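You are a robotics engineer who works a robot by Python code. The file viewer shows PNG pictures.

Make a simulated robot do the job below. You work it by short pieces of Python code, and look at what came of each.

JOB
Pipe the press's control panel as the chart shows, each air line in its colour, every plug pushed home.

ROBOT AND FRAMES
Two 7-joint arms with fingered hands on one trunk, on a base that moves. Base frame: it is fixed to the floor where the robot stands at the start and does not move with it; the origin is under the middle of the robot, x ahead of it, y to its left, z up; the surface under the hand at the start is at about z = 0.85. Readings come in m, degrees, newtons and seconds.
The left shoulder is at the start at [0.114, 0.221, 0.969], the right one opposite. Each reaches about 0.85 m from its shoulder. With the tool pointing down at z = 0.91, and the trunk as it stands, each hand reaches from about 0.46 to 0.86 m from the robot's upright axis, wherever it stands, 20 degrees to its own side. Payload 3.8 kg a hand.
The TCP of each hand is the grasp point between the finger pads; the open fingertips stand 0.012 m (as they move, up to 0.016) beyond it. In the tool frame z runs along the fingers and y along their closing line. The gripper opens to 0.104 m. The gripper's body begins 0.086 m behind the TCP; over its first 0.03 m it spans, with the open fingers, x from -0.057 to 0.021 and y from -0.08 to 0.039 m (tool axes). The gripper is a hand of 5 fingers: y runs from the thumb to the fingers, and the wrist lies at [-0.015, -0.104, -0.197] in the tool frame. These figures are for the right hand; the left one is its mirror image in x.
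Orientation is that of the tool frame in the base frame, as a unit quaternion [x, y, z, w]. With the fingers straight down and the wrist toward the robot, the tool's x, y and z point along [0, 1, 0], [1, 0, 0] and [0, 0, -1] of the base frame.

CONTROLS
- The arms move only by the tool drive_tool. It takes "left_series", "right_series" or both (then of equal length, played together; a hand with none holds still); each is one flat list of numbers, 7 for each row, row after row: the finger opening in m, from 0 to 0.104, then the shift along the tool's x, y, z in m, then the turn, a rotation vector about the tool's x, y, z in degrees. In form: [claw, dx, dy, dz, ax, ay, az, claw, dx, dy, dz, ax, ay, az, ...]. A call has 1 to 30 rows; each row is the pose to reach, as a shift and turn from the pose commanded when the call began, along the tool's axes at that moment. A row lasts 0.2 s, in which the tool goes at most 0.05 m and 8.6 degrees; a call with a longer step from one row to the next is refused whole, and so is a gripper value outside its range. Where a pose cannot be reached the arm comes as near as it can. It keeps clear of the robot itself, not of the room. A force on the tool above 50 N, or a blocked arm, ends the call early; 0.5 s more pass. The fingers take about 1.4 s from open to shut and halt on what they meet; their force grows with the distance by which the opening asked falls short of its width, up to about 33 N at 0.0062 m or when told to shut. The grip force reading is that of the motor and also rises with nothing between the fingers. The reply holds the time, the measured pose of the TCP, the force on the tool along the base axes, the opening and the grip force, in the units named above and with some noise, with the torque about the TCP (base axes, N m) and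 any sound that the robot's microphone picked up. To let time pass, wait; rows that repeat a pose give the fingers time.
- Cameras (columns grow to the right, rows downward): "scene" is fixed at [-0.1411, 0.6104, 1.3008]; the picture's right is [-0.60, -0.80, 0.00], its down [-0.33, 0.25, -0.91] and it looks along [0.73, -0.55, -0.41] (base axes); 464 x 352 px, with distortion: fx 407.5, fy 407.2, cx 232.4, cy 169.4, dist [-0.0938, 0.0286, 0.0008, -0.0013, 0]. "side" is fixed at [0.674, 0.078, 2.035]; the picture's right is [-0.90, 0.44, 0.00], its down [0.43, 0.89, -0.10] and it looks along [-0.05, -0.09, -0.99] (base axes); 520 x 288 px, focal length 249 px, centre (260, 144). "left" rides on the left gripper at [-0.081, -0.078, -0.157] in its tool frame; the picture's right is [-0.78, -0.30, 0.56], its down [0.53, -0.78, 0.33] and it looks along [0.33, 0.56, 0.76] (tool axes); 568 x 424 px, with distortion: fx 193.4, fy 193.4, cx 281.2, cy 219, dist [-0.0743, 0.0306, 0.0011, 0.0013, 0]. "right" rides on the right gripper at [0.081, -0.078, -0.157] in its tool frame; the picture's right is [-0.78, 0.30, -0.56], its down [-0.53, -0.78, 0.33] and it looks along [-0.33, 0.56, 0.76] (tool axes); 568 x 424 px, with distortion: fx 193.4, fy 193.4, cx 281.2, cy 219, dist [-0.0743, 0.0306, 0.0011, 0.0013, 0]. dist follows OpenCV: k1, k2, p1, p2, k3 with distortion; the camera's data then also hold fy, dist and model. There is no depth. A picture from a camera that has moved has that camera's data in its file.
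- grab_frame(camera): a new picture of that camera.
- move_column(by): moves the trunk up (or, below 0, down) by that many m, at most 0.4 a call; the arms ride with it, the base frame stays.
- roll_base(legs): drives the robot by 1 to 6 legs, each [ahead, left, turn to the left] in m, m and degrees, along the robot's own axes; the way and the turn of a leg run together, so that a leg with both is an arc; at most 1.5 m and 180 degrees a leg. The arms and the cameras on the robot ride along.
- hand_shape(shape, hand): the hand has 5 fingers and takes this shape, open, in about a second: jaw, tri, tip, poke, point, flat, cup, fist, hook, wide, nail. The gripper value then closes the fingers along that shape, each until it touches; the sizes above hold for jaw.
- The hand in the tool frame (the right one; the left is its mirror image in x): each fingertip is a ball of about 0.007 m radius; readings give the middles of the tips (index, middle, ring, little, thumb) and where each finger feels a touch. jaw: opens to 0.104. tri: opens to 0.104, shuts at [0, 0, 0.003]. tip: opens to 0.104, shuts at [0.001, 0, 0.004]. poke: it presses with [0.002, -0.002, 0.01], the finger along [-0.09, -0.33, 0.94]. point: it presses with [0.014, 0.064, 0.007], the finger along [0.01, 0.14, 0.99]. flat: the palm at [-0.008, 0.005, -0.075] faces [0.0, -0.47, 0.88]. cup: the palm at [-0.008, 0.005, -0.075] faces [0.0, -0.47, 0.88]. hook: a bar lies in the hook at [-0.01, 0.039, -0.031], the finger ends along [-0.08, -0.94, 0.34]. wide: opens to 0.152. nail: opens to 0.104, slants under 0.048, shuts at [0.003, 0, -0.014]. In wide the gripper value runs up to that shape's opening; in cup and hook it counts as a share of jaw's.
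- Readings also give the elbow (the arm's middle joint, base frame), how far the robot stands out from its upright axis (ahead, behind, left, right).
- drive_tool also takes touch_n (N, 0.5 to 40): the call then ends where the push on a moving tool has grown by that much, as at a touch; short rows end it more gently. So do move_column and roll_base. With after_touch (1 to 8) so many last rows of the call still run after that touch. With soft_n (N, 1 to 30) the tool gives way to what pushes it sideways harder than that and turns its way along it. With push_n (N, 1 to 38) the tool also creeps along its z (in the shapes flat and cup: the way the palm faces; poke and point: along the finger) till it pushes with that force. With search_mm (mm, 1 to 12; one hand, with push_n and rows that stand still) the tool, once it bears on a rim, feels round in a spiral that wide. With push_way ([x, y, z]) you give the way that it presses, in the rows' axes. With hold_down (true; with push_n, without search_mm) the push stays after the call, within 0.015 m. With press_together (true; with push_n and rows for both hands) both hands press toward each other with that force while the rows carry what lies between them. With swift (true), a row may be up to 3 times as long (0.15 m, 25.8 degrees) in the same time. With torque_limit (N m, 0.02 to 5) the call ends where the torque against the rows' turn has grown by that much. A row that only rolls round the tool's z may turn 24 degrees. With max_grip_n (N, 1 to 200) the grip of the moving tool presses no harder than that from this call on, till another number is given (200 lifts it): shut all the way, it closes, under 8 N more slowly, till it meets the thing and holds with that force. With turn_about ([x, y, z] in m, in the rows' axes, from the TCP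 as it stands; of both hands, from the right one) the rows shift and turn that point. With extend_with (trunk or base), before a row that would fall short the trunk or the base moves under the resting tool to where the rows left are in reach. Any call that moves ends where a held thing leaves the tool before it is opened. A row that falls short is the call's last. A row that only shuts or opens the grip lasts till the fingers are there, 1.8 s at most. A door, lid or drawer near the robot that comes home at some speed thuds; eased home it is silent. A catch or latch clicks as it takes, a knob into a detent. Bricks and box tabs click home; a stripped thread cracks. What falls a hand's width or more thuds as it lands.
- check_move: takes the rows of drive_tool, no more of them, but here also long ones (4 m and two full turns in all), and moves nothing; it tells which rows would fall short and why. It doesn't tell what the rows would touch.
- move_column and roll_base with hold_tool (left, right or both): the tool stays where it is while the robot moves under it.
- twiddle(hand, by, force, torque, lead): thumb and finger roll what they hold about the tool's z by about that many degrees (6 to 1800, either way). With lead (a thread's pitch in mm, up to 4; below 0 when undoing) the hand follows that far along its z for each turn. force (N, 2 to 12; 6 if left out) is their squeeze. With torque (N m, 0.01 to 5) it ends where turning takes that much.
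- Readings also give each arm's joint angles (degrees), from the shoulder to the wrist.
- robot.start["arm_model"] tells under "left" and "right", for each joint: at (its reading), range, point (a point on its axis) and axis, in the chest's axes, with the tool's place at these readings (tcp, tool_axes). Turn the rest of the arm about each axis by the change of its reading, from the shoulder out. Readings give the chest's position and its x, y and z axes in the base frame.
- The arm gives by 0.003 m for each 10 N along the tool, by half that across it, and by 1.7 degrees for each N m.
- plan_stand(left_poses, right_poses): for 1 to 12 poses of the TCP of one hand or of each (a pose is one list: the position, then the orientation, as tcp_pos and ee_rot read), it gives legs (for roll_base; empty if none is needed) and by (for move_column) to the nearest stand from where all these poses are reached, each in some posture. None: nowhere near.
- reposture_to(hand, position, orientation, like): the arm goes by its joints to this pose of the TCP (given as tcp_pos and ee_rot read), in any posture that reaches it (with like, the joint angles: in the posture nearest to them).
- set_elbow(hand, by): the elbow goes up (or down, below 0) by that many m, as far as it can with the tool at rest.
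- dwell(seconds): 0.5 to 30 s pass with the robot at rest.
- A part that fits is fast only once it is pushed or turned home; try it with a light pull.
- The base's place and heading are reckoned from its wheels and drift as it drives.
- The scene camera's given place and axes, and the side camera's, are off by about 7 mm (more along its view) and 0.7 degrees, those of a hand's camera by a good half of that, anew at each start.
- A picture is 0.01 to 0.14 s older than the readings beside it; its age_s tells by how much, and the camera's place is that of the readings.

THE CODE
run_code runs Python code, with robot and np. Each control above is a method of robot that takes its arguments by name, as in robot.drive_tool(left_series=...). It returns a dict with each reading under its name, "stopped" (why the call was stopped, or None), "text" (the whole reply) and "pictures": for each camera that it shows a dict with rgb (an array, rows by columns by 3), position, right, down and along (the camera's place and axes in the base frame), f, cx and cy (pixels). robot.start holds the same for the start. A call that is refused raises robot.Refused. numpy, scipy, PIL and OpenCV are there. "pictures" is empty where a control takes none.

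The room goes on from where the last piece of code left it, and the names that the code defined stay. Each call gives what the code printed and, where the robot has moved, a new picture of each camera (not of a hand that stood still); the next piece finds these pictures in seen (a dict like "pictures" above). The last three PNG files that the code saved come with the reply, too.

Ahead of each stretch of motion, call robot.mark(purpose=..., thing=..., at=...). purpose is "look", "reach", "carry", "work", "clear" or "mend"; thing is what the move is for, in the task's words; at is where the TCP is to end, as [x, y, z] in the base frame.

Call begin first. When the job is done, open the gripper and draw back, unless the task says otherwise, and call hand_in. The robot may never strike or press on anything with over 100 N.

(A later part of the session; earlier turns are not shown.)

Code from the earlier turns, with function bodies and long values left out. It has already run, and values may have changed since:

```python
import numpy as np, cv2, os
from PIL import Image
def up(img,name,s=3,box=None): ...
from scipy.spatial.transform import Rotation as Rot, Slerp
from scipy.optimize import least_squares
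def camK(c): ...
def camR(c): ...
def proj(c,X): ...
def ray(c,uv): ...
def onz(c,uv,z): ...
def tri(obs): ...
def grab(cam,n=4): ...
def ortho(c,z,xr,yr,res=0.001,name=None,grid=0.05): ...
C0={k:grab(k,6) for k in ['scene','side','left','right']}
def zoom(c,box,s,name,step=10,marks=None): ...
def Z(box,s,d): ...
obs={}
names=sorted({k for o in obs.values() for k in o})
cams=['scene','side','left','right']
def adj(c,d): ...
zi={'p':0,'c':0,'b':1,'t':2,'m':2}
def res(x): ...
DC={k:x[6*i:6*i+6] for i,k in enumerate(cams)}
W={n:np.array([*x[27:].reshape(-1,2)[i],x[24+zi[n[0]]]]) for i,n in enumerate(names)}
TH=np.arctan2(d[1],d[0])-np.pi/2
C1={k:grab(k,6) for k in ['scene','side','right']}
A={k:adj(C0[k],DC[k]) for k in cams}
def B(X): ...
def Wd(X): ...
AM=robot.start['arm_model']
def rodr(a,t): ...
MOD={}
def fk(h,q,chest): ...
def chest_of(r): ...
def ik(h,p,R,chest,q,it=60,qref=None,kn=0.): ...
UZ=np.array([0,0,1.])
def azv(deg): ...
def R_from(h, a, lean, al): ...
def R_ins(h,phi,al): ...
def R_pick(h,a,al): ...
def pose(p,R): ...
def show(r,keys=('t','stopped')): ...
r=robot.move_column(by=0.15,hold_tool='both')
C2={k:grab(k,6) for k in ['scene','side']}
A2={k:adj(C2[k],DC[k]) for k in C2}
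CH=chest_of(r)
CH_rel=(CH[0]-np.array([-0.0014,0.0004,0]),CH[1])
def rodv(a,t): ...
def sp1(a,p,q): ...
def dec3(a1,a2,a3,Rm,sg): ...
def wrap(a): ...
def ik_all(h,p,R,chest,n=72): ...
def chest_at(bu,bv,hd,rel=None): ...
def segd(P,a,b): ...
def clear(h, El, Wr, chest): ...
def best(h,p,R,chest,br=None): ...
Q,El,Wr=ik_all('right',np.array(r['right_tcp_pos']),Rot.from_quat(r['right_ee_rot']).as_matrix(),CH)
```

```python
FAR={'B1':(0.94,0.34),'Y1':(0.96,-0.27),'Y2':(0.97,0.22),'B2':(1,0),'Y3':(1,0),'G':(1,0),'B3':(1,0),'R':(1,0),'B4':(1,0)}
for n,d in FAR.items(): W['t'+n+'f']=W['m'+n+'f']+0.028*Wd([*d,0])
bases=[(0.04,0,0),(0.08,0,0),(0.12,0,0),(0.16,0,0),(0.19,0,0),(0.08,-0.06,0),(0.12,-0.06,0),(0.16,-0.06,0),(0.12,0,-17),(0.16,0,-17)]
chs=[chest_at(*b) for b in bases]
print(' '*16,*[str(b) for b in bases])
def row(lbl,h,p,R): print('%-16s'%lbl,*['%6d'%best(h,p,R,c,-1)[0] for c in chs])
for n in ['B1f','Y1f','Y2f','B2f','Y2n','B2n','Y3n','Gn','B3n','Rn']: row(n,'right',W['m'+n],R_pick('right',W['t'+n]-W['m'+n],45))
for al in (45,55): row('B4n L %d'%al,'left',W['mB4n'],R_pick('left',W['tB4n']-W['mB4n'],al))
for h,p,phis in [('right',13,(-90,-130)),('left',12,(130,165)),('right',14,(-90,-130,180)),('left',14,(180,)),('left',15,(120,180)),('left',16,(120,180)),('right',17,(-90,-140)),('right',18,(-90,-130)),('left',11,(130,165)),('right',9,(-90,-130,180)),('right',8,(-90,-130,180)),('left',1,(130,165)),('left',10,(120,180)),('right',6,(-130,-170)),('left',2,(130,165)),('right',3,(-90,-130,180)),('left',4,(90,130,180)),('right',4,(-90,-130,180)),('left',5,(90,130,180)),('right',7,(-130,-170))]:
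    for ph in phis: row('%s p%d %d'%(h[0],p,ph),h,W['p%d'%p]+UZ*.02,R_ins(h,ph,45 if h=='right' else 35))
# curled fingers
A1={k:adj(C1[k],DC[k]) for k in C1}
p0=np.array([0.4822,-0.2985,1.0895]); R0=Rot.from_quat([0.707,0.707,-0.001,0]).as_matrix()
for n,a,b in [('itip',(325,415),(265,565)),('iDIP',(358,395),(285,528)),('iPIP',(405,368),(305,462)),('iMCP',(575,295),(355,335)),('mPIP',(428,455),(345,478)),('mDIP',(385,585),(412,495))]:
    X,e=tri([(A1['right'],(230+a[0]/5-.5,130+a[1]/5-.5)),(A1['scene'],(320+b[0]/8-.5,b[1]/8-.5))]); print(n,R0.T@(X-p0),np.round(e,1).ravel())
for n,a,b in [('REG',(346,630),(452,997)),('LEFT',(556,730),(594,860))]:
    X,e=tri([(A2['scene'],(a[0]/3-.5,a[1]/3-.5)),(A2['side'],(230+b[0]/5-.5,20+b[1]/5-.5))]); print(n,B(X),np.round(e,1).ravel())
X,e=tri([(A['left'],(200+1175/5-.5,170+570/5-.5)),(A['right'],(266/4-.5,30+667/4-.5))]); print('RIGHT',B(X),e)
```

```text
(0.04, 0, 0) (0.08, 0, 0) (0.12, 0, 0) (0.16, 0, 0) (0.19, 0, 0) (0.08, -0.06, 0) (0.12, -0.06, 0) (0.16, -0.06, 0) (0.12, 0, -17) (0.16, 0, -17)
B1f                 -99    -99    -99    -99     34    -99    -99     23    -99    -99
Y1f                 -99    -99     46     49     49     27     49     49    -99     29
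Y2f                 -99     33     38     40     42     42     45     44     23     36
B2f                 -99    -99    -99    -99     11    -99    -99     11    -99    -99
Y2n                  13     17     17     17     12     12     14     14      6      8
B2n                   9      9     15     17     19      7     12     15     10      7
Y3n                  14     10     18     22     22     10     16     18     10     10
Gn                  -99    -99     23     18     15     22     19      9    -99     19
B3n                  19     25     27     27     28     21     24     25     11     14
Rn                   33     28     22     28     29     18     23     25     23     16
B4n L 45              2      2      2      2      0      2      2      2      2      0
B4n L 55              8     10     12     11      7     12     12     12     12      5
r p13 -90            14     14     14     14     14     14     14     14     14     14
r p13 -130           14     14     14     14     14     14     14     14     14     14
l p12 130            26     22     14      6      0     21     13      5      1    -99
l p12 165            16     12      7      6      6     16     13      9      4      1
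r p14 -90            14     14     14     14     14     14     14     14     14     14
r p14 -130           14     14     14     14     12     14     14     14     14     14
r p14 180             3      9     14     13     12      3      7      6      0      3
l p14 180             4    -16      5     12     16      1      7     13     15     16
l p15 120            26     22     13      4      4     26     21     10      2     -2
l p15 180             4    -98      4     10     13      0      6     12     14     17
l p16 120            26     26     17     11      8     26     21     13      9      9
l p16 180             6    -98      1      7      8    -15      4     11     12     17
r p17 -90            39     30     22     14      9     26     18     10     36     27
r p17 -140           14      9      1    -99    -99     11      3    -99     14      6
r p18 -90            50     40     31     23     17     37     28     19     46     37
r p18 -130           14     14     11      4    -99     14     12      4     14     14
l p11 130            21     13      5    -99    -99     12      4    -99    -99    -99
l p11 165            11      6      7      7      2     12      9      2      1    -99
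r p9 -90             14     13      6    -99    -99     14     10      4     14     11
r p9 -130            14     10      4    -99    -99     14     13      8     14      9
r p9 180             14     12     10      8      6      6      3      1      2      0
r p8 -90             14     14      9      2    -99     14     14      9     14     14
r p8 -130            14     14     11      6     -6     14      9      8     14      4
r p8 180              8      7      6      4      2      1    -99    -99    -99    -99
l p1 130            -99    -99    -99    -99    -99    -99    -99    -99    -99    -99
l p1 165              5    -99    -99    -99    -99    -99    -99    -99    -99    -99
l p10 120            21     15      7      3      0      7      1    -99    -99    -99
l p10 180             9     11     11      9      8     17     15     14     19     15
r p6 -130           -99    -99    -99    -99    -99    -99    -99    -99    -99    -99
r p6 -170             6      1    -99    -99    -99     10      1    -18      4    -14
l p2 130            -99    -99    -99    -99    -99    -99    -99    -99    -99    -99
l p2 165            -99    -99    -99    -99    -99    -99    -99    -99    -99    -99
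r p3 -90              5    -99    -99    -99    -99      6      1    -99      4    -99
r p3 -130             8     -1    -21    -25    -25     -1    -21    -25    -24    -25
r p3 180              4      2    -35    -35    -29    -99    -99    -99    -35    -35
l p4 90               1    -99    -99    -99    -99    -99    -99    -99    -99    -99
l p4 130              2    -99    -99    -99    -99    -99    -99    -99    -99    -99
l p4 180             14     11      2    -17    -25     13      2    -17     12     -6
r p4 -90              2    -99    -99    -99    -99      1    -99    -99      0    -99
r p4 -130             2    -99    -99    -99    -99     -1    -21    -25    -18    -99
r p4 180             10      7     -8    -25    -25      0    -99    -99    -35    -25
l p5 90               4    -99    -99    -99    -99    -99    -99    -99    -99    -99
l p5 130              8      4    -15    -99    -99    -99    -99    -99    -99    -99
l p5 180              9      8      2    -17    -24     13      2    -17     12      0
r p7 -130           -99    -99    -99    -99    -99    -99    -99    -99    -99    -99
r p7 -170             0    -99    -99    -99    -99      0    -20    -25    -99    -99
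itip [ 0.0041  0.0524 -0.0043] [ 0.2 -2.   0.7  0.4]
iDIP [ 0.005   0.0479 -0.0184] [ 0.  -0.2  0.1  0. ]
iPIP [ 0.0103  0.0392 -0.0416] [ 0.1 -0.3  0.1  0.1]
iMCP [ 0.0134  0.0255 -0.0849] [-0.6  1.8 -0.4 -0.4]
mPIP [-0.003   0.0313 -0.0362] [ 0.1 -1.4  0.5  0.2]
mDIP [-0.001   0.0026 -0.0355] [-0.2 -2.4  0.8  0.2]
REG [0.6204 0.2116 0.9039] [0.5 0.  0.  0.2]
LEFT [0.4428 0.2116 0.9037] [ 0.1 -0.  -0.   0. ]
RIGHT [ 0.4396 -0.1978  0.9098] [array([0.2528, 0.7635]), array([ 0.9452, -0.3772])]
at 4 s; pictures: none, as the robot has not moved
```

```python
ch=chest_at(0.12,0,0)
for h,p,ph in [('right',13,-90),('right',13,-130),('left',12,130),('left',12,165),('left',15,180),('left',16,180),('right',17,-90)]:
    print(h,p,ph,best(h,W['p%d'%p]+UZ*.02,R_ins(h,ph,45 if h=='right' else 35),ch,-1))
bases=[(0.10,0,10),(0.12,0,10),(0.14,0,10),(0.10,-0.05,10),(0.12,-0.05,10),(0.14,-0.05,10),(0.10,0,20),(0.12,0,20),(0.10,-0.06,20),(0.12,-0.06,20)]
chs=[chest_at(*b) for b in bases]
print(' '*16,*[str(b) for b in bases])
for n in ['B1f','Y1f','Y2f','B2n','Y3n','Gn','B3n','Rn']: row(n,'right',W['m'+n],R_pick('right',W['t'+n]-W['m'+n],45))
for h,p,phis in [('right',13,(-90,-130)),('left',12,(130,165)),('right',14,(-90,-130,180)),('left',15,(120,165,180)),('left',16,(120,165,180)),('right',17,(-70,-90)),('right',18,(-90,-130)),('left',11,(130,165)),('right',9,(-90,-130,180))]:
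    for ph in phis: row('%s p%d %d'%(h[0],p,ph),h,W['p%d'%p]+UZ*.02,R_ins(h,ph,45 if h=='right' else 35))
```

```text
right 13 -90 (np.float64(14.83904645290892), array([ 115.,   32., -127.,  112.,   20.,  -26.,  150.]), array([ 0.42, -0.36,  1.21]))
right 13 -130 (np.float64(14.839097590735339), array([  89.,   24., -100.,  115.,   20.,  -84.,  156.]), array([ 0.44, -0.31,  1.1 ]))
left 12 130 (np.float64(14.30239742953087), array([ 91.,  61., -99., 130.,  28., -71., 135.]), array([0.33, 0.46, 1.12]))
left 12 165 (np.float64(7.817273906692608), array([  90.,   41.,  -96.,  121.,   35., -106.,  164.]), array([0.41, 0.39, 1.11]))
left 15 180 (np.float64(4.025704565892573), array([ 124.,  -14., -129.,   85.,   91.,  -89., -168.]), array([0.43, 0.13, 1.25]))
left 16 180 (np.float64(1.0923343216474857), array([ 120.,  -21., -127.,   75.,   92.,  -93., -171.]), array([0.42, 0.1 , 1.23]))
right 17 -90 (np.float64(22.25635720398715), array([ 68.,  87., -79., 122.,  95., -20.,  40.]), array([ 0.21, -0.51,  1.13]))
                 (0.1, 0, 10) (0.12, 0, 10) (0.14, 0, 10) (0.1, -0.05, 10) (0.12, -0.05, 10) (0.14, -0.05, 10) (0.1, 0, 20) (0.12, 0, 20) (0.1, -0.06, 20) (0.12, -0.06, 20)
B1f                 -99    -99     21    -99    -99     35    -99     30     29     39
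Y1f                  49     49     49     49     49     49     49     49     49     49
Y2f                  38     39     40     43     44     45     37     38     44     45
B2n                  21     22     22     19     18     20     26     25     23     23
Y3n                  23     25     26     22     23     22     29     28     25     26
Gn                   24     24     23     23     21     19     24     29     26     26
B3n                  29     30     30     27     28     27     30     33     29     29
Rn                   31     32     31     28     28     29     34     34     30     30
r p13 -90            14     14     14     14     14     14     14     14     14     14
r p13 -130           14     14     14     14     14     14     14     13     14     14
l p12 130            26     22     18     26     21     17     26     26     26     26
l p12 165            13     11      8     16     15     13     18     16     21     20
r p14 -90            14     14     14     14     14     14     14     13     14     14
r p14 -130           14     14     12     14     14     14     11      7     14     14
r p14 180            14     14     14     14     14     13     13     13     14     14
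l p15 120            26     21     17     26     26     24     26     26     26     26
l p15 165             8      6      2      8      6      3      5      7     14     11
l p15 180             1    -98      0      0    -16      3    -99    -99      6      3
l p16 120            26     26     20     26     26     24     21     22     26     26
l p16 165             8      6      3      8      6      2    -99    -99      8      9
l p16 180           -99      0    -98      1    -98      0    -99    -99    -99      1
r p17 -70            33     29     25     29     25     21     28     24     23     19
r p17 -90            19     16     12     16     12      8     15     11     10      6
r p18 -90            28     24     20     25     21     17     23     19     18     14
r p18 -130            8      4      1      8      4      0      2    -99      1    -99
l p11 130            17     13      9     16     12      8     25     21     24     20
l p11 165             8      6      8     12     11      8     12     11     17     15
r p9 -90              2    -99    -99      5      2    -99    -99    -99    -99    -99
r p9 -130             0    -99    -99      8      5      4    -99    -99      3      1
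r p9 180             14     14     12     12     10      9     14     14     14     14
at 4 s; pictures: none, as the robot has not moved
```

```python
robot.mark(purpose='reach',thing='blue air line (12-13)',at=[0.706,-0.022,1.088])
r=robot.hand_shape(shape='tip',hand='left')
r=robot.roll_base(legs=[[0.139,-0.034,29.3]]); show(r); print(r['stands out'],r['left_fingertips'])
```

```text
t 7.0 stopped None chest [0.1512, 0.0072, 1.1519] [0.8604, 0.4901, -0.1396] base [0.1431, 0.0048, 29.8]
left: B[0.6572 0.1263 1.0976] F[0.4, 0.0, -0.1] op 0.0975 ff 0.0 q[101.8, 30.4, -70.0, 99.9, 62.3, -96.1, 63.0] elb B[0.373 0.365 1.175]
right: B[ 0.6719 -0.2274  1.0901] F[-1.3, 0.4, 0.1] op 0.1038 ff 0.1 q[2.1, 116.8, 20.1, 118.9, 95.9, -58.5, 41.7] elb B[ 0.33  -0.486  1.285]
[0.611, 0.372, 0.417, 0.556] [[0.0004, 0.0584, 0.0021], [0.0094, -0.0038, -0.0474], [0.0251, -0.0066, -0.0554], [0.0375, -0.0084, -0.0619], [0.0005, -0.0598, 0.0027]]
at 7 s; pictures: scene, right, left, side
```

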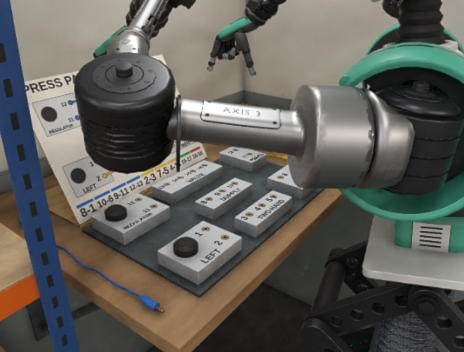

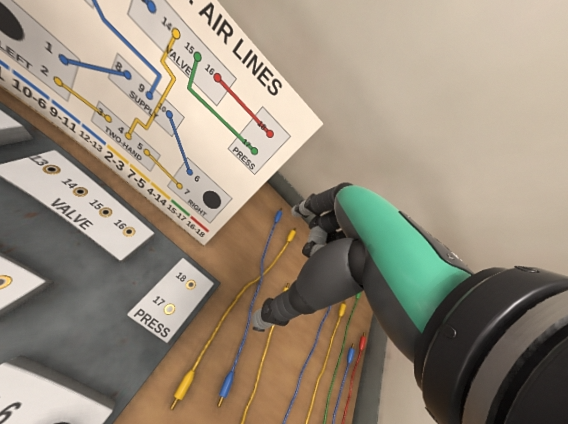

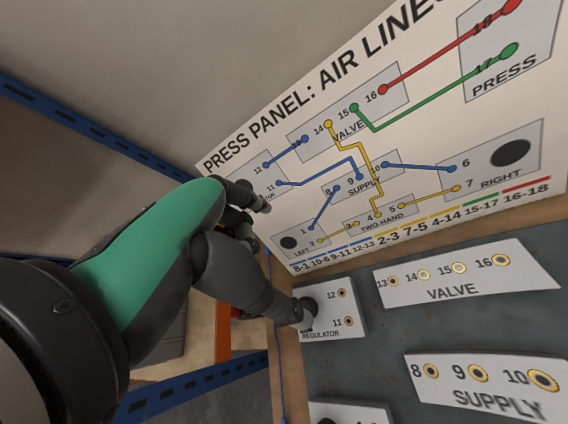

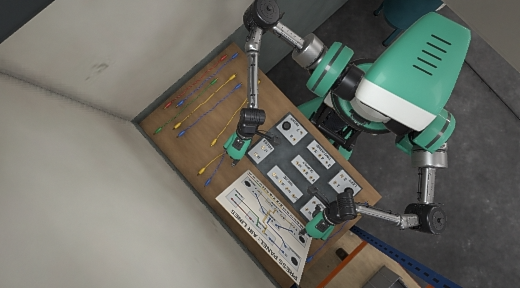

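```python
STAND=1; ST={0:np.zeros(3),1:np.zeros(3)}; CST=np.array([0.5,0.1,0])
def stT(k,s=None):
    s=ST[k] if s is None else s; Rz=rodr(UZ,s[2]); return Rz,CST-Rz@CST+np.array([s[0],s[1],0])
def cam(c,d=None,s=None):
    n=c['name']; o=adj(c,DC[n] if d is None else d)
    if n in ('left','right'):
        Rz,t=stT(c['stand'],s); o['position']=Rz@o['position']+t
        for k in ('right','down','along'): o[k]=Rz@o[k]
    return o
def grab(camn,n=4):
    cs=[robot.grab_frame(camera=camn)['pictures'][camn] for i in range(n)]
    c=dict(cs[-1]); c['rgb']=np.clip(np.mean([x['rgb'].astype(float) for x in cs],0)+.5,0,255).astype(np.uint8)
    for k in ('position','right','down','along'): c[k]=np.mean([x[k] for x in cs],0)
    c['name']=camn; c['stand']=STAND; return c
for D in (C0,C1,C2):
    for k in D: D[k]['name']=k; D[k]['stand']=0
def patch(c,X,half=0.016,res=0.00025):
    g=np.arange(-half,half+res/2,res); Yg,Xg=np.meshgrid(g,g)
    uv=proj(c,np.c_[X[0]+Xg.ravel(),X[1]+Yg.ravel(),np.full(Xg.size,X[2])]).astype(np.float32)
    return cv2.remap(c['rgb'],uv[:,0].reshape(Xg.shape),uv[:,1].reshape(Xg.shape),cv2.INTER_CUBIC),g
def find_port(c,X,srch=0.007):
    uv=proj(c,X)[0]; H,Wd_=c['rgb'].shape[:2]
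    if not(8<uv[0]<Wd_-8 and 8<uv[1]<H-8): return None
    v=X-c['position']
    if (v/np.linalg.norm(v))@c['along']<0.45: return None
    res=0.00025; im,g=patch(c,X,0.011+srch,res); f=im.astype(np.float32)
    ch=((f[...,0]+f[...,1])/2-f[...,2])/(f.mean(2)+60)
    t=np.arange(-0.011,0.011+res/2,res); rr=np.hypot(*np.meshgrid(t,t))
    T=cv2.GaussianBlur(((rr>.0038)&(rr<.0082)).astype(np.float32),(0,0),4)
    m=cv2.matchTemplate(ch.astype(np.float32),T,cv2.TM_CCOEFF_NORMED); i,j=np.unravel_index(m.argmax(),m.shape)
    if min(i,j)<1 or i>=m.shape[0]-1 or j>=m.shape[1]-1: return None
    di=.5*(m[i-1,j]-m[i+1,j])/(m[i-1,j]-2*m[i,j]+m[i+1,j]); dj=.5*(m[i,j-1]-m[i,j+1])/(m[i,j-1]-2*m[i,j]+m[i,j+1])
    d=np.array([g[0]+.011+(i+di)*res,g[0]+.011+(j+dj)*res,0])
    return proj(c,X+d)[0],m[i,j],d,im
VIEWS=[dict(c=C0[k],obs=dict(obs[k]),w=1.) for k in cams]
for v in VIEWS:
    if v['c']['name'] in('left','right'):
        for n in list(v['obs']):
            if n[0]=='p':
                f=find_port(cam(v['c']),W[n],0.003)
                if f and f[1]>.8: v['obs'][n]=f[0]
USED=set()
def add_view(c,srch=0.007,thr=0.8,verbose=True,skip=()):
    cc=cam(c); o={}; ims=[]; s=''
    for i in range(1,19):
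        if i in USED or i in skip: continue
        f=find_port(cc,W['p%d'%i],srch)
        if f and f[1]>thr:
            o['p%d'%i]=f[0]; s+=' %d:(%.1f,%.1f|%.2f)'%(i,*(B(f[2])[:2]*1e3),f[1]); ims.append(f[3])
    if verbose: print(c['name'],s)
    if o: VIEWS.append(dict(c=c,obs=o,w=1.))
    return ims
ZF=[]   # (layer, z, sigma) known from touch
def ba(verbose=True):
    global W
    ks=sorted(k for k in ST if k>0); nS=len(ks)
    x0=np.r_[np.concatenate([DC[k] for k in cams]),[W['p1'][2],W['bfl'][2],W['mY1n'][2]],np.concatenate([ST[k] for k in ks]),np.concatenate([W[n][:2] for n in names])]
    pre=[(v,np.array([names.index(n) for n in v['obs']]),np.array([zi[n[0]] for n in v['obs']]),np.array([v['obs'][n] for n in v['obs']]),np.array([1/.3 if n[0] in 'pc' else 1/.7 for n in v['obs']])*v['w']) for v in VIEWS]
    def res(x,per=False):
        r=[];zz=x[24:27];S={0:np.zeros(3)};S.update({k:x[27+3*i:30+3*i] for i,k in enumerate(ks)});XY=x[27+3*nS:].reshape(-1,2)
        for i,k in enumerate(cams):
            d=x[6*i:6*i+6]; s=1 if i<2 else .55
            r.append(np.r_[d[:3]/(np.array([.004,.004,.007])*s),d[3:]/(np.radians(.45)*s)])
        for k in ks: r.append((S[k]-S[k-1])/[.004,.004,np.radians(.6)])
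        for l,z,s in ZF: r.append([(zz[l]-z)/s])
        pv=[]
        for v,ix,iz,uv,w in pre:
            n=v['c']['name']; c=cam(v['c'],x[6*cams.index(n):6*cams.index(n)+6],S[v['c']['stand']])
            e=proj(c,np.c_[XY[ix],zz[iz]])-uv; r.append((e*w[:,None]).ravel()); pv.append((n,len(ix),round(float(np.sqrt((e**2).mean())),2)))
        return pv if per else np.concatenate(r)
    sol=least_squares(res,x0,loss='soft_l1',x_scale=1e-3,max_nfev=25); x=sol.x
    for i,k in enumerate(cams): DC[k]=x[6*i:6*i+6]
    for i,k in enumerate(ks): ST[k]=x[27+3*i:30+3*i]
    for i,n in enumerate(names): W[n]=np.array([*x[27+3*nS:].reshape(-1,2)[i],x[24+zi[n[0]]]])
    if verbose:
        print('z',x[24:27],'stand',ST[STAND][:2]*1e3,np.degrees(ST[STAND][2]).round(2))
        for k in cams[2:]: print(k,(DC[k][:3]*1000).round(1),np.degrees(DC[k][3:]).round(2))
        print(res(x,True)[-12:])
C3={k:grab(k,5) for k in cams}
ims=add_view(C3['left'],0.012)+add_view(C3['right'],0.012)
add_view(C2['scene'],0.006,0.7)
Image.fromarray(np.hstack(ims)).save('a.png')
import time; t=time.time(); ba(); print(time.time()-t)
```

```text
left  8:(-2.1,-0.5|0.97) 9:(-2.2,-0.2|0.96) 10:(-2.4,-1.3|0.93) 11:(-1.8,-0.3|0.94) 12:(-2.0,0.1|0.92) 13:(-2.1,-0.1|0.96) 14:(-2.5,-0.4|0.99) 15:(-2.0,-0.7|0.99) 16:(-2.1,-0.9|0.98)
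right  13:(-0.1,1.1|0.92) 14:(-0.6,0.6|0.94) 15:(-0.3,-0.1|0.95) 16:(-0.5,-0.3|0.95) 17:(-1.0,-0.6|0.98) 18:(-1.4,-0.8|0.96)
scene 
z [0.8916 0.8605 0.8641] stand [1.3672 0.6248] -0.04
left [0.6 0.6 7. ] [-0.18 -0.35  0.09]
right [ 0.3  1.1 -2.2] [ 0.04 -0.17  0.01]
[('scene', 49, 0.19), ('side', 54, 0.18), ('left', 48, 0.17), ('right', 33, 0.25), ('left', 9, 0.12), ('right', 6, 0.32)]
3.662578582763672
at 16 s; pictures: none, as the robot has not moved
```

```python
from scipy.ndimage import gaussian_filter1d
G=np.array([0,0,0.003])
def st(h,rr=None):
    rr=rr or r; Rz,t=stT(STAND); return Rz@np.array(rr[h+'_tcp_pos'])+t, Rz@Rot.from_quat(rr[h+'_ee_rot']).as_matrix()
def odo(p):
    Rz,t=stT(STAND); return [round(float(x),4) for x in Rz.T@(np.array(p)-t)]
def chest_now():
    Rz,t=stT(STAND); c=chest_of(r); return Rz@c[0]+t,Rz@c[1]
def at(g,R): return (np.array(g)-R@G,R)      # pose that puts the pinch point at g
def dense(start,wps,vl,va,smooth):
    P=[start[0]]+[w[0] for w in wps]; Rs=Rot.from_matrix([start[1]]+[w[1] for w in wps])
    c=[max(np.linalg.norm(P[i+1]-P[i])/vl,np.degrees((Rs[i].inv()*Rs[i+1]).magnitude())/va,1e-3) for i in range(len(wps))]
    s=np.r_[0,np.cumsum(c)]; t=np.linspace(0,s[-1],400); t[-1]=s[-1]
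    p=np.c_[[np.interp(t,s,np.array(P)[:,k]) for k in range(3)]].T; q=Slerp(s,Rs)(t).as_quat()
    for i in range(1,len(q)):
        if q[i]@q[i-1]<0: q[i]*=-1
    X=np.c_[p,q]
    if len(wps)>1 and smooth>0:
        sg=min(smooth/s[-1]*400,60); E=np.r_[2*X[0]-X[:0:-1],X,2*X[-1]-X[-2::-1]]; X=gaussian_filter1d(E,sg,axis=0)[399:799]
    return X,s[-1]
def prof(n,ramp):
    t=np.linspace(0,1,2001); a=min(.5,ramp/n); v=np.minimum(1,np.minimum(t,1-t)/a); v=v*v*(3-2*v); s=np.cumsum(v); s=(s-s[0])/(s[-1]-s[0])
    return np.interp(np.arange(1,n+1)/n,t,s)
OP={'left':0.104,'right':0.104}
def plan(left=None,right=None,op=None,vl=0.04,va=7.5,ramp=2.5,smooth=1.0,n=None,hold=0,opn=None):
    W_={h:w for h,w in (('left',left),('right',right)) if w is not None}; D={h:dense(st(h),w,vl,va,smooth) for h,w in W_.items()}
    L=max(d[1] for d in D.values()); N=n or int(np.ceil(L+min(ramp,L))); N=max(N,1); out={}; poses={}
    for h,(X,_) in D.items():
        s=prof(N,ramp)*399; Y=np.c_[[np.interp(s,np.arange(400),X[:,k]) for k in range(7)]].T
        Y=np.r_[Y,np.repeat(Y[-1:],hold,0)]
        poses[h]=[(y[:3],Rot.from_quat(y[3:]).as_matrix()) for y in Y]
        o1=(op or {}).get(h,OP[h]); out[h]=np.interp(np.arange(1,len(Y)+1),[0,opn or 1],[OP[h],o1])
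    return poses,out
def series(h,poses,ops,start=None):
    p0,R0=start or st(h); rows=[]
    for (p,R),o in zip(poses,ops): rows+=[float(o),*map(float,R0.T@(p-p0)),*map(float,np.degrees(Rot.from_matrix(R0.T@R).as_rotvec()))]
    return rows
def chk(pl):
    poses,ops=pl; k=max(1,int(np.ceil(len(next(iter(poses.values())))/30)))
    print('rows',len(next(iter(poses.values()))),robot.check_move(**{h+'_series':series(h,poses[h][::-1][::k][::-1],ops[h][::-1][::k][::-1]) for h in poses})['text'])
def run(pl,quiet=False,**kw):
    global r
    poses,ops=pl; N=len(next(iter(poses.values()))); k=int(np.ceil(N/30)); m=int(np.ceil(N/k))
    for i in range(0,N,m):
        r=robot.drive_tool(**{h+'_series':series(h,poses[h][i:i+m],ops[h][i:i+m]) for h in poses},**kw)
        for h in poses: OP[h]=float(ops[h][i:i+m][-1])
        if r['stopped']: break
    if not quiet:
        show(r)
        for h in poses:
            p,R=st(h); print(h,'miss',(B(p-poses[h][-1][0])*1e3).round(1),np.degrees(Rot.from_matrix(R.T@poses[h][-1][1]).magnitude()).round(2))
    return r
def margins(pl,k=3):
    ch=chest_now()
    for h,ps in pl[0].items(): print(h,[int(best(h,p,R,ch,np.sign(r[h+'_joint angles'][5]))[0]) for p,R in ps[::-1][::k][::-1]])
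a=Wd([0.94,0.34,0]); a/=np.linalg.norm(a)
Rp=R_pick('right',a,45); pre=at(W['mB1f']+UZ*0.05-a*0.012,Rp)
p0,R0=st('right'); mid=(Wd([0.76,-0.30,1.04]),Slerp([0,1],Rot.from_matrix([R0,Rp]))(0.6).as_matrix())
RL=R_ins('left',100,35); waitL=at(Wd([0.55,-0.06,1.06]),RL)
pl=plan(left=[waitL],right=[mid,pre],op={'left':0.05,'right':0.036},opn=6); chk(pl); margins(pl)
```

```text
rows 17 right hand would fall short: row 15, 16, 17 (row 15: joint 1, 5 at its end (1 is at the shoulder); short by 0.01 m and 2.0 degrees; another posture of the arm reaches the last pose; with extend_with the robot looks for a place from which the rows are in reach)
left fingertips at the last pose, as now bent (base frame): [[0.595, 0.133, 1.061], [0.523, 0.136, 1.096], [0.512, 0.15, 1.093], [0.505, 0.162, 1.092], [0.49, 0.078, 1.061]]
right fingertips at the last pose, as now bent (base frame): [[0.879, 0.061, 0.915], [0.894, -0.006, 0.956], [0.9, -0.005, 0.973], [0.904, -0.004, 0.986], [0.95, -0.033, 0.915]]
left [38, 35, 29, 23, 18, 15]
right [25, 28, 35, 48, 52, 43]
at 18 s; pictures: scene, side
```

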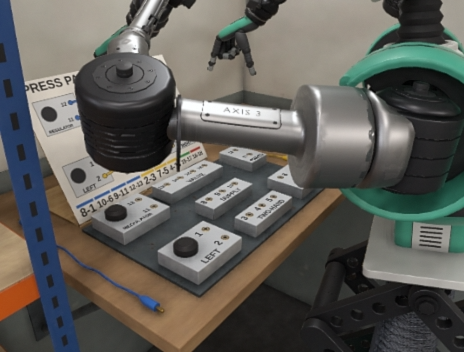

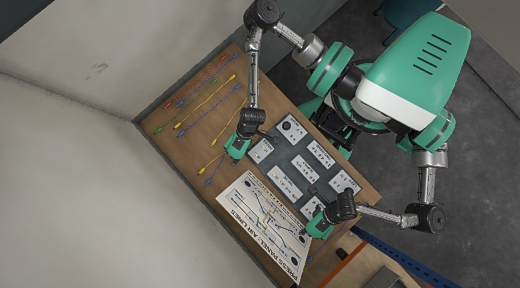

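```python
ch=chest_now(); qn=np.radians(r['right_joint angles'])
def sweep(h,q0,q1,n=9):
    for t in np.linspace(0,1,n):
        P_,R_,pts,_=fk(h,q0+(q1-q0)*t,ch); print('  %.2f'%t,B(P_).round(3),'elb',B(pts[3]).round(2),'wr',B(pts[5]).round(2),'z',B(R_[:,2]).round(2))
for nm,(p,R) in dict(pre=pre,hi=at(W['mB1f']+UZ*0.16-a*0.08+Wd([0,-0.02,0]),Rp)).items():
    Q,El,Wr=ik_all('right',p,R,ch,24)
    print(nm)
    for q,e in zip(Q,El):
        if q[5]<0: print(np.degrees(q).round(0),B(e).round(2))
    ok=np.where((Q[:,5]<0)&(Q[:,1]<np.pi/2))[0]; i=ok[np.abs(El[ok,2]-1.13).argmin()]; print('to',np.degrees(Q[i]).round()); sweep('right',qn,Q[i])
for n in ['Y2n','B2n','Y3n','Gn','B3n','Rn']:
    Q,El,Wr=ik_all('right',W['m'+n],R_pick('right',W['t'+n]-W['m'+n],45),ch); m=MOD['right']
    mg=np.degrees(np.minimum(Q-m['lim'][:,0],m['lim'][:,1]-Q)).min(1)
    for b in (0,1):
        ok=np.where((Q[:,5]<0)&((Q[:,1]>np.pi/2)==b)&(Q[:,4]>0))[0]
        if len(ok): i=ok[mg[ok].argmax()]; print(n,b,mg[i].round(),np.degrees(Q[i]).round(),B(El[i]).round(2))
```

```text
pre
[  72.   52.  -55.   52.  120.  -66. -130.] [ 0.46 -0.41  1.07]
[  64.   47.  -36.   52.  106.  -71. -127.] [ 0.46 -0.4   1.05]
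[  60.   41.  -19.   52.   92.  -77. -126.] [ 0.46 -0.38  1.03]
[  58.   34.   -5.   52.   78.  -84. -127.] [ 0.47 -0.36  1.01]
[  58.   27.    8.   52.   64.  -89. -129.] [ 0.47 -0.33  1.  ]
[  60.   20.   21.   52.   51.  -95. -132.] [ 0.48 -0.31  1.  ]
[  63.   14.   33.   52.   36.  -99. -137.] [ 0.49 -0.28  1.01]
[  68.    9.   46.   52.   22. -102. -142.] [ 0.5  -0.26  1.02]
[  73.    5.   58.   52.    7. -103. -148.] [ 0.51 -0.24  1.04]
[  80.    2.   71.   52.   -8. -103. -155.] [ 0.51 -0.22  1.06]
[  86.    0.   85.   52.  -23. -102. -161.] [ 0.52 -0.21  1.09]
[  93.    1.   98.   52.  -38.  -98. -166.] [ 0.52 -0.21  1.12]
[ 100.    2.  111.   52.  -52.  -94. -171.] [ 0.53 -0.22  1.15]
[  94.   55. -100.   52.  152.  -57. -140.] [ 0.47 -0.42  1.13]
[  82.   55.  -76.   52.  136.  -61. -134.] [ 0.46 -0.42  1.1 ]
[ -60.  145.    7.   52. -137.  -60. -168.] [ 0.5  -0.36  1.21]
[ -62.  138.   22.   52. -154.  -57. -162.] [ 0.49 -0.38  1.2 ]
to [  94.   55. -100.   52.  152.  -57. -140.]
  0.00 [ 0.672 -0.227  1.09 ] elb [ 0.33 -0.49  1.28] wr [ 0.57 -0.26  1.29] z [ 0. -0. -1.]
  0.12 [ 0.688 -0.3    1.078] elb [ 0.31 -0.51  1.25] wr [ 0.6  -0.35  1.28] z [-0.03  0.03 -1.  ]
  0.25 [ 0.7   -0.349  1.046] elb [ 0.31 -0.52  1.21] wr [ 0.62 -0.43  1.24] z [-0.04  0.09 -1.  ]
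  0.38 [ 0.713 -0.369  1.002] elb [ 0.32 -0.53  1.16] wr [ 0.64 -0.47  1.19] z [-0.01  0.15 -0.99]
  0.50 [ 0.733 -0.364  0.957] elb [ 0.34 -0.52  1.13] wr [ 0.67 -0.49  1.13] z [ 0.06  0.19 -0.98]
  0.62 [ 0.76  -0.34   0.919] elb [ 0.37 -0.5   1.11] wr [ 0.7  -0.48  1.08] z [ 0.17  0.22 -0.96]
  0.75 [ 0.792 -0.307  0.896] elb [ 0.4  -0.48  1.1 ] wr [ 0.73 -0.46  1.05] z [ 0.31  0.24 -0.92]
  0.88 [ 0.831 -0.278  0.892] elb [ 0.44 -0.45  1.11] wr [ 0.76 -0.43  1.04] z [ 0.48  0.24 -0.84]
  1.00 [ 0.876 -0.258  0.916] elb [ 0.47 -0.42  1.13] wr [ 0.79 -0.4   1.07] z [ 0.66  0.24 -0.71]
hi
[  80.   72.  -61.   74.  128.  -68. -119.] [ 0.4  -0.48  1.12]
[  62.   65.  -32.   74.  114.  -75. -114.] [ 0.41 -0.47  1.09]
[  54.   56.  -14.   74.  101.  -83. -112.] [ 0.42 -0.45  1.05]
[  52.   47.   -1.   74.   89.  -92. -111.] [ 0.44 -0.42  1.02]
[  53.   38.   10.   74.   76. -100. -112.] [ 0.45 -0.38  1.01]
[  56.   28.   20.   74.   63. -108. -115.] [ 0.47 -0.35  1.  ]
[ 136.   68. -137.   74.  160.  -58. -134.] [ 0.4  -0.48  1.21]
[ 111.   73. -102.   74.  143.  -62. -126.] [ 0.4  -0.49  1.17]
[ -29.  139.   -6.   74. -148.  -61. -163.] [ 0.43 -0.4   1.3 ]
[ -44.  112.   43.   74.  160.  -58. -134.] [ 0.4  -0.48  1.21]
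to [  80.   72.  -61.   74.  128.  -68. -119.]
  0.00 [ 0.672 -0.227  1.09 ] elb [ 0.33 -0.49  1.28] wr [ 0.57 -0.26  1.29] z [ 0. -0. -1.]
  0.12 [ 0.684 -0.287  1.095] elb [ 0.31 -0.5   1.26] wr [ 0.59 -0.33  1.29] z [ 0.01 -0.04 -1.  ]
  0.25 [ 0.693 -0.333  1.089] elb [ 0.3  -0.52  1.23] wr [ 0.6  -0.38  1.29] z [ 0.04 -0.06 -1.  ]
  0.38 [ 0.702 -0.364  1.074] elb [ 0.3  -0.53  1.2 ] wr [ 0.61 -0.43  1.27] z [ 0.09 -0.06 -0.99]
  0.50 [ 0.716 -0.378  1.055] elb [ 0.31 -0.53  1.17] wr [ 0.63 -0.46  1.24] z [ 0.17 -0.04 -0.98]
  0.62 [ 0.735 -0.377  1.036] elb [ 0.33 -0.52  1.15] wr [ 0.65 -0.48  1.22] z [ 0.28 -0.01 -0.96]
  0.75 [ 0.758 -0.361  1.023] elb [ 0.35 -0.51  1.13] wr [ 0.67 -0.48  1.19] z [ 0.41  0.05 -0.91]
  0.88 [ 0.785 -0.334  1.019] elb [ 0.38 -0.5   1.12] wr [ 0.7  -0.46  1.18] z [ 0.55  0.13 -0.83]
  1.00 [ 0.812 -0.302  1.026] elb [ 0.4  -0.48  1.12] wr [ 0.73 -0.44  1.18] z [ 0.66  0.24 -0.71]
Y2n 0 1.0 [131. -16. 146. 132. 157. -31.  81.] [ 0.47 -0.13  1.28]
Y2n 1 12.0 [-21. 135. -18. 132.  93. -82. 121.] [ 0.4  -0.43  1.31]
B2n 0 5.0 [128.   2. 142. 107. 157. -49.  76.] [ 0.5  -0.22  1.27]
B2n 1 22.0 [-26. 125. -11. 107.  96. -92. 107.] [ 0.4  -0.46  1.26]
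Y3n 0 9.0 [127.   9. 138. 104. 151. -46.  74.] [ 0.5  -0.26  1.27]
Y3n 1 25.0 [-18. 120. -21. 104.  90. -90. 101.] [ 0.37 -0.48  1.26]
Gn 0 7.0 [119.  19. 140.  76. 155. -61.  66.] [ 0.51 -0.3   1.22]
Gn 1 23.0 [-43. 122.  -0.  76.  95. -91.  87.] [ 0.42 -0.46  1.22]
B3n 0 18.0 [128.  19. 129. 108. 144. -34.  74.] [ 0.5  -0.31  1.26]
B3n 1 29.0 [ 14. 118. -56. 108.  79. -86.  96.] [ 0.3  -0.51  1.26]
Rn 0 15.0 [127.  25. 132.  95. 142. -42.  70.] [ 0.49 -0.34  1.25]
Rn 1 30.0 [ -5. 117. -40.  95.  83. -82.  89.] [ 0.34 -0.5   1.25]
at 18 s; pictures: none, as the robot has not moved
```

```python
def repost(h,p,R,like,quiet=False):
    global r
    Rz,t=stT(STAND)
    r=robot.reposture_to(hand=h,position=odo(p),orientation=[float(x) for x in Rot.from_matrix(Rz.T@R).as_quat()],like=[float(x) for x in like])
    if not quiet: show(r)
robot.mark(purpose='reach',thing='blue air line, far plug',at=odo(W['mB1f']))
hi=at(W['mB1f']+UZ*0.16-a*0.08+Wd([0,-0.02,0]),Rp)
repost('right',*hi,[80,72,-61,74,128,-68,-119])
pl=plan(left=[waitL],right=[pre],op={'left':0.05,'right':0.036},opn=6); chk(pl)
```

```text
t 22.2 stopped None chest [0.1529, 0.008, 1.1515] [0.8606, 0.4891, -0.1417] base [0.1431, 0.0048, 29.7]
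left: B[0.6592 0.1245 1.0963] F[0.4, -0.3, 1.2] op 0.0975 ff 0.0 q[101.9, 30.3, -69.9, 99.9, 62.4, -96.2, 63.0] elb B[0.373 0.361 1.174]
right: B[ 0.8112 -0.3024  1.0266] F[0.4, -0.2, 0.6] op 0.1038 ff 0.1 q[75.3, 71.3, -54.2, 74.3, 125.4, -69.1, -117.9] elb B[ 0.403 -0.485  1.119]
rows 8 every row is in reach
left fingertips at the last pose, as now bent (base frame): [[0.593, 0.134, 1.062], [0.521, 0.137, 1.097], [0.51, 0.151, 1.094], [0.503, 0.163, 1.093], [0.488, 0.079, 1.062]]
right fingertips at the last pose, as now bent (base frame): [[0.878, 0.061, 0.914], [0.893, -0.006, 0.955], [0.899, -0.005, 0.972], [0.903, -0.004, 0.986], [0.949, -0.033, 0.914]]
at 23 s; pictures: scene, right, side
```

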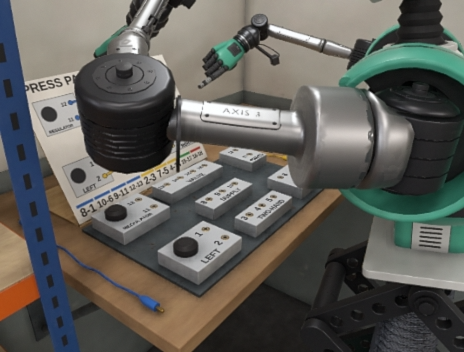

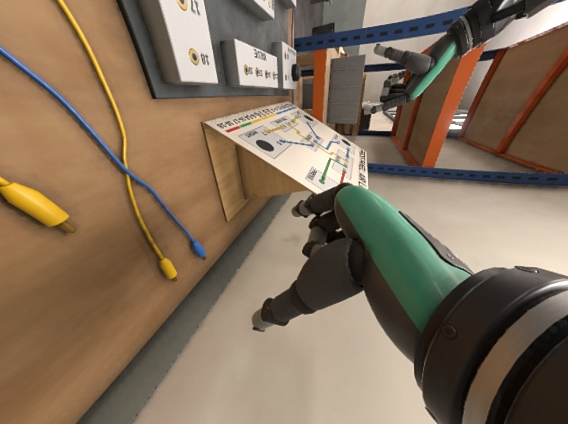

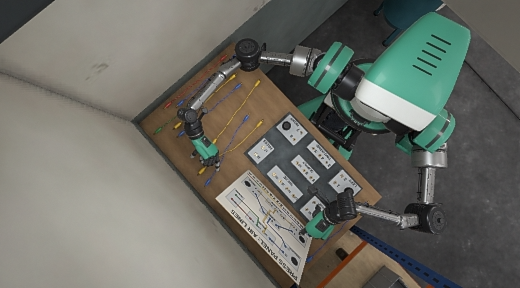

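```python
C4=grab('right',4)
run(pl)
C5={k:grab(k,4) for k in ['left','right']}
print(r['right_fingertips'],r['left_fingertips'])
zoom(C4,(0,150,230,300),6,'a.png'); zoom(C5['right'],(170,170,370,330),6,'b.png');
```

```text
t 28.8 stopped None chest [0.1538, 0.0078, 1.1544] [0.8609, 0.4893, -0.1394] base [0.143, 0.0048, 29.7]
left: B[ 0.5496 -0.0576  1.0647] F[0.3, -0.4, 0.2] op 0.0478 ff 0.1 q[85.0, 27.2, -66.1, 128.2, 50.8, -82.9, 103.2] elb B[0.378 0.352 1.097]
right: B[ 0.8739 -0.2559  0.9151] F[0.6, -0.5, -0.2] op 0.0322 ff 0.0 q[72.4, 52.8, -58.0, 52.9, 122.9, -64.1, -130.4] elb B[ 0.462 -0.418  1.078]
EXTRA ["left joints allow a turn about the tool's z of: [250.0, -80.0]", "right joints allow a turn about the tool's z of: [110.0, -80.0]"]
left miss [1.4 0.8 2.2] 0.16
right miss [-1.   2.4 -1.1] 0.21
[[0.0008, 0.0241, 0.0032], [-0.0088, -0.004, -0.0465], [-0.0243, -0.0068, -0.0548], [-0.0374, -0.0074, -0.0628], [0.0, -0.0261, 0.0033]] [[-0.0003, 0.0314, 0.0049], [0.0094, -0.0038, -0.0474], [0.0251, -0.0066, -0.0554], [0.0357, -0.0083, -0.0625], [-0.0004, -0.0326, 0.0037]]
at 29 s; pictures: scene, right, left, side, a.png, b.png
```

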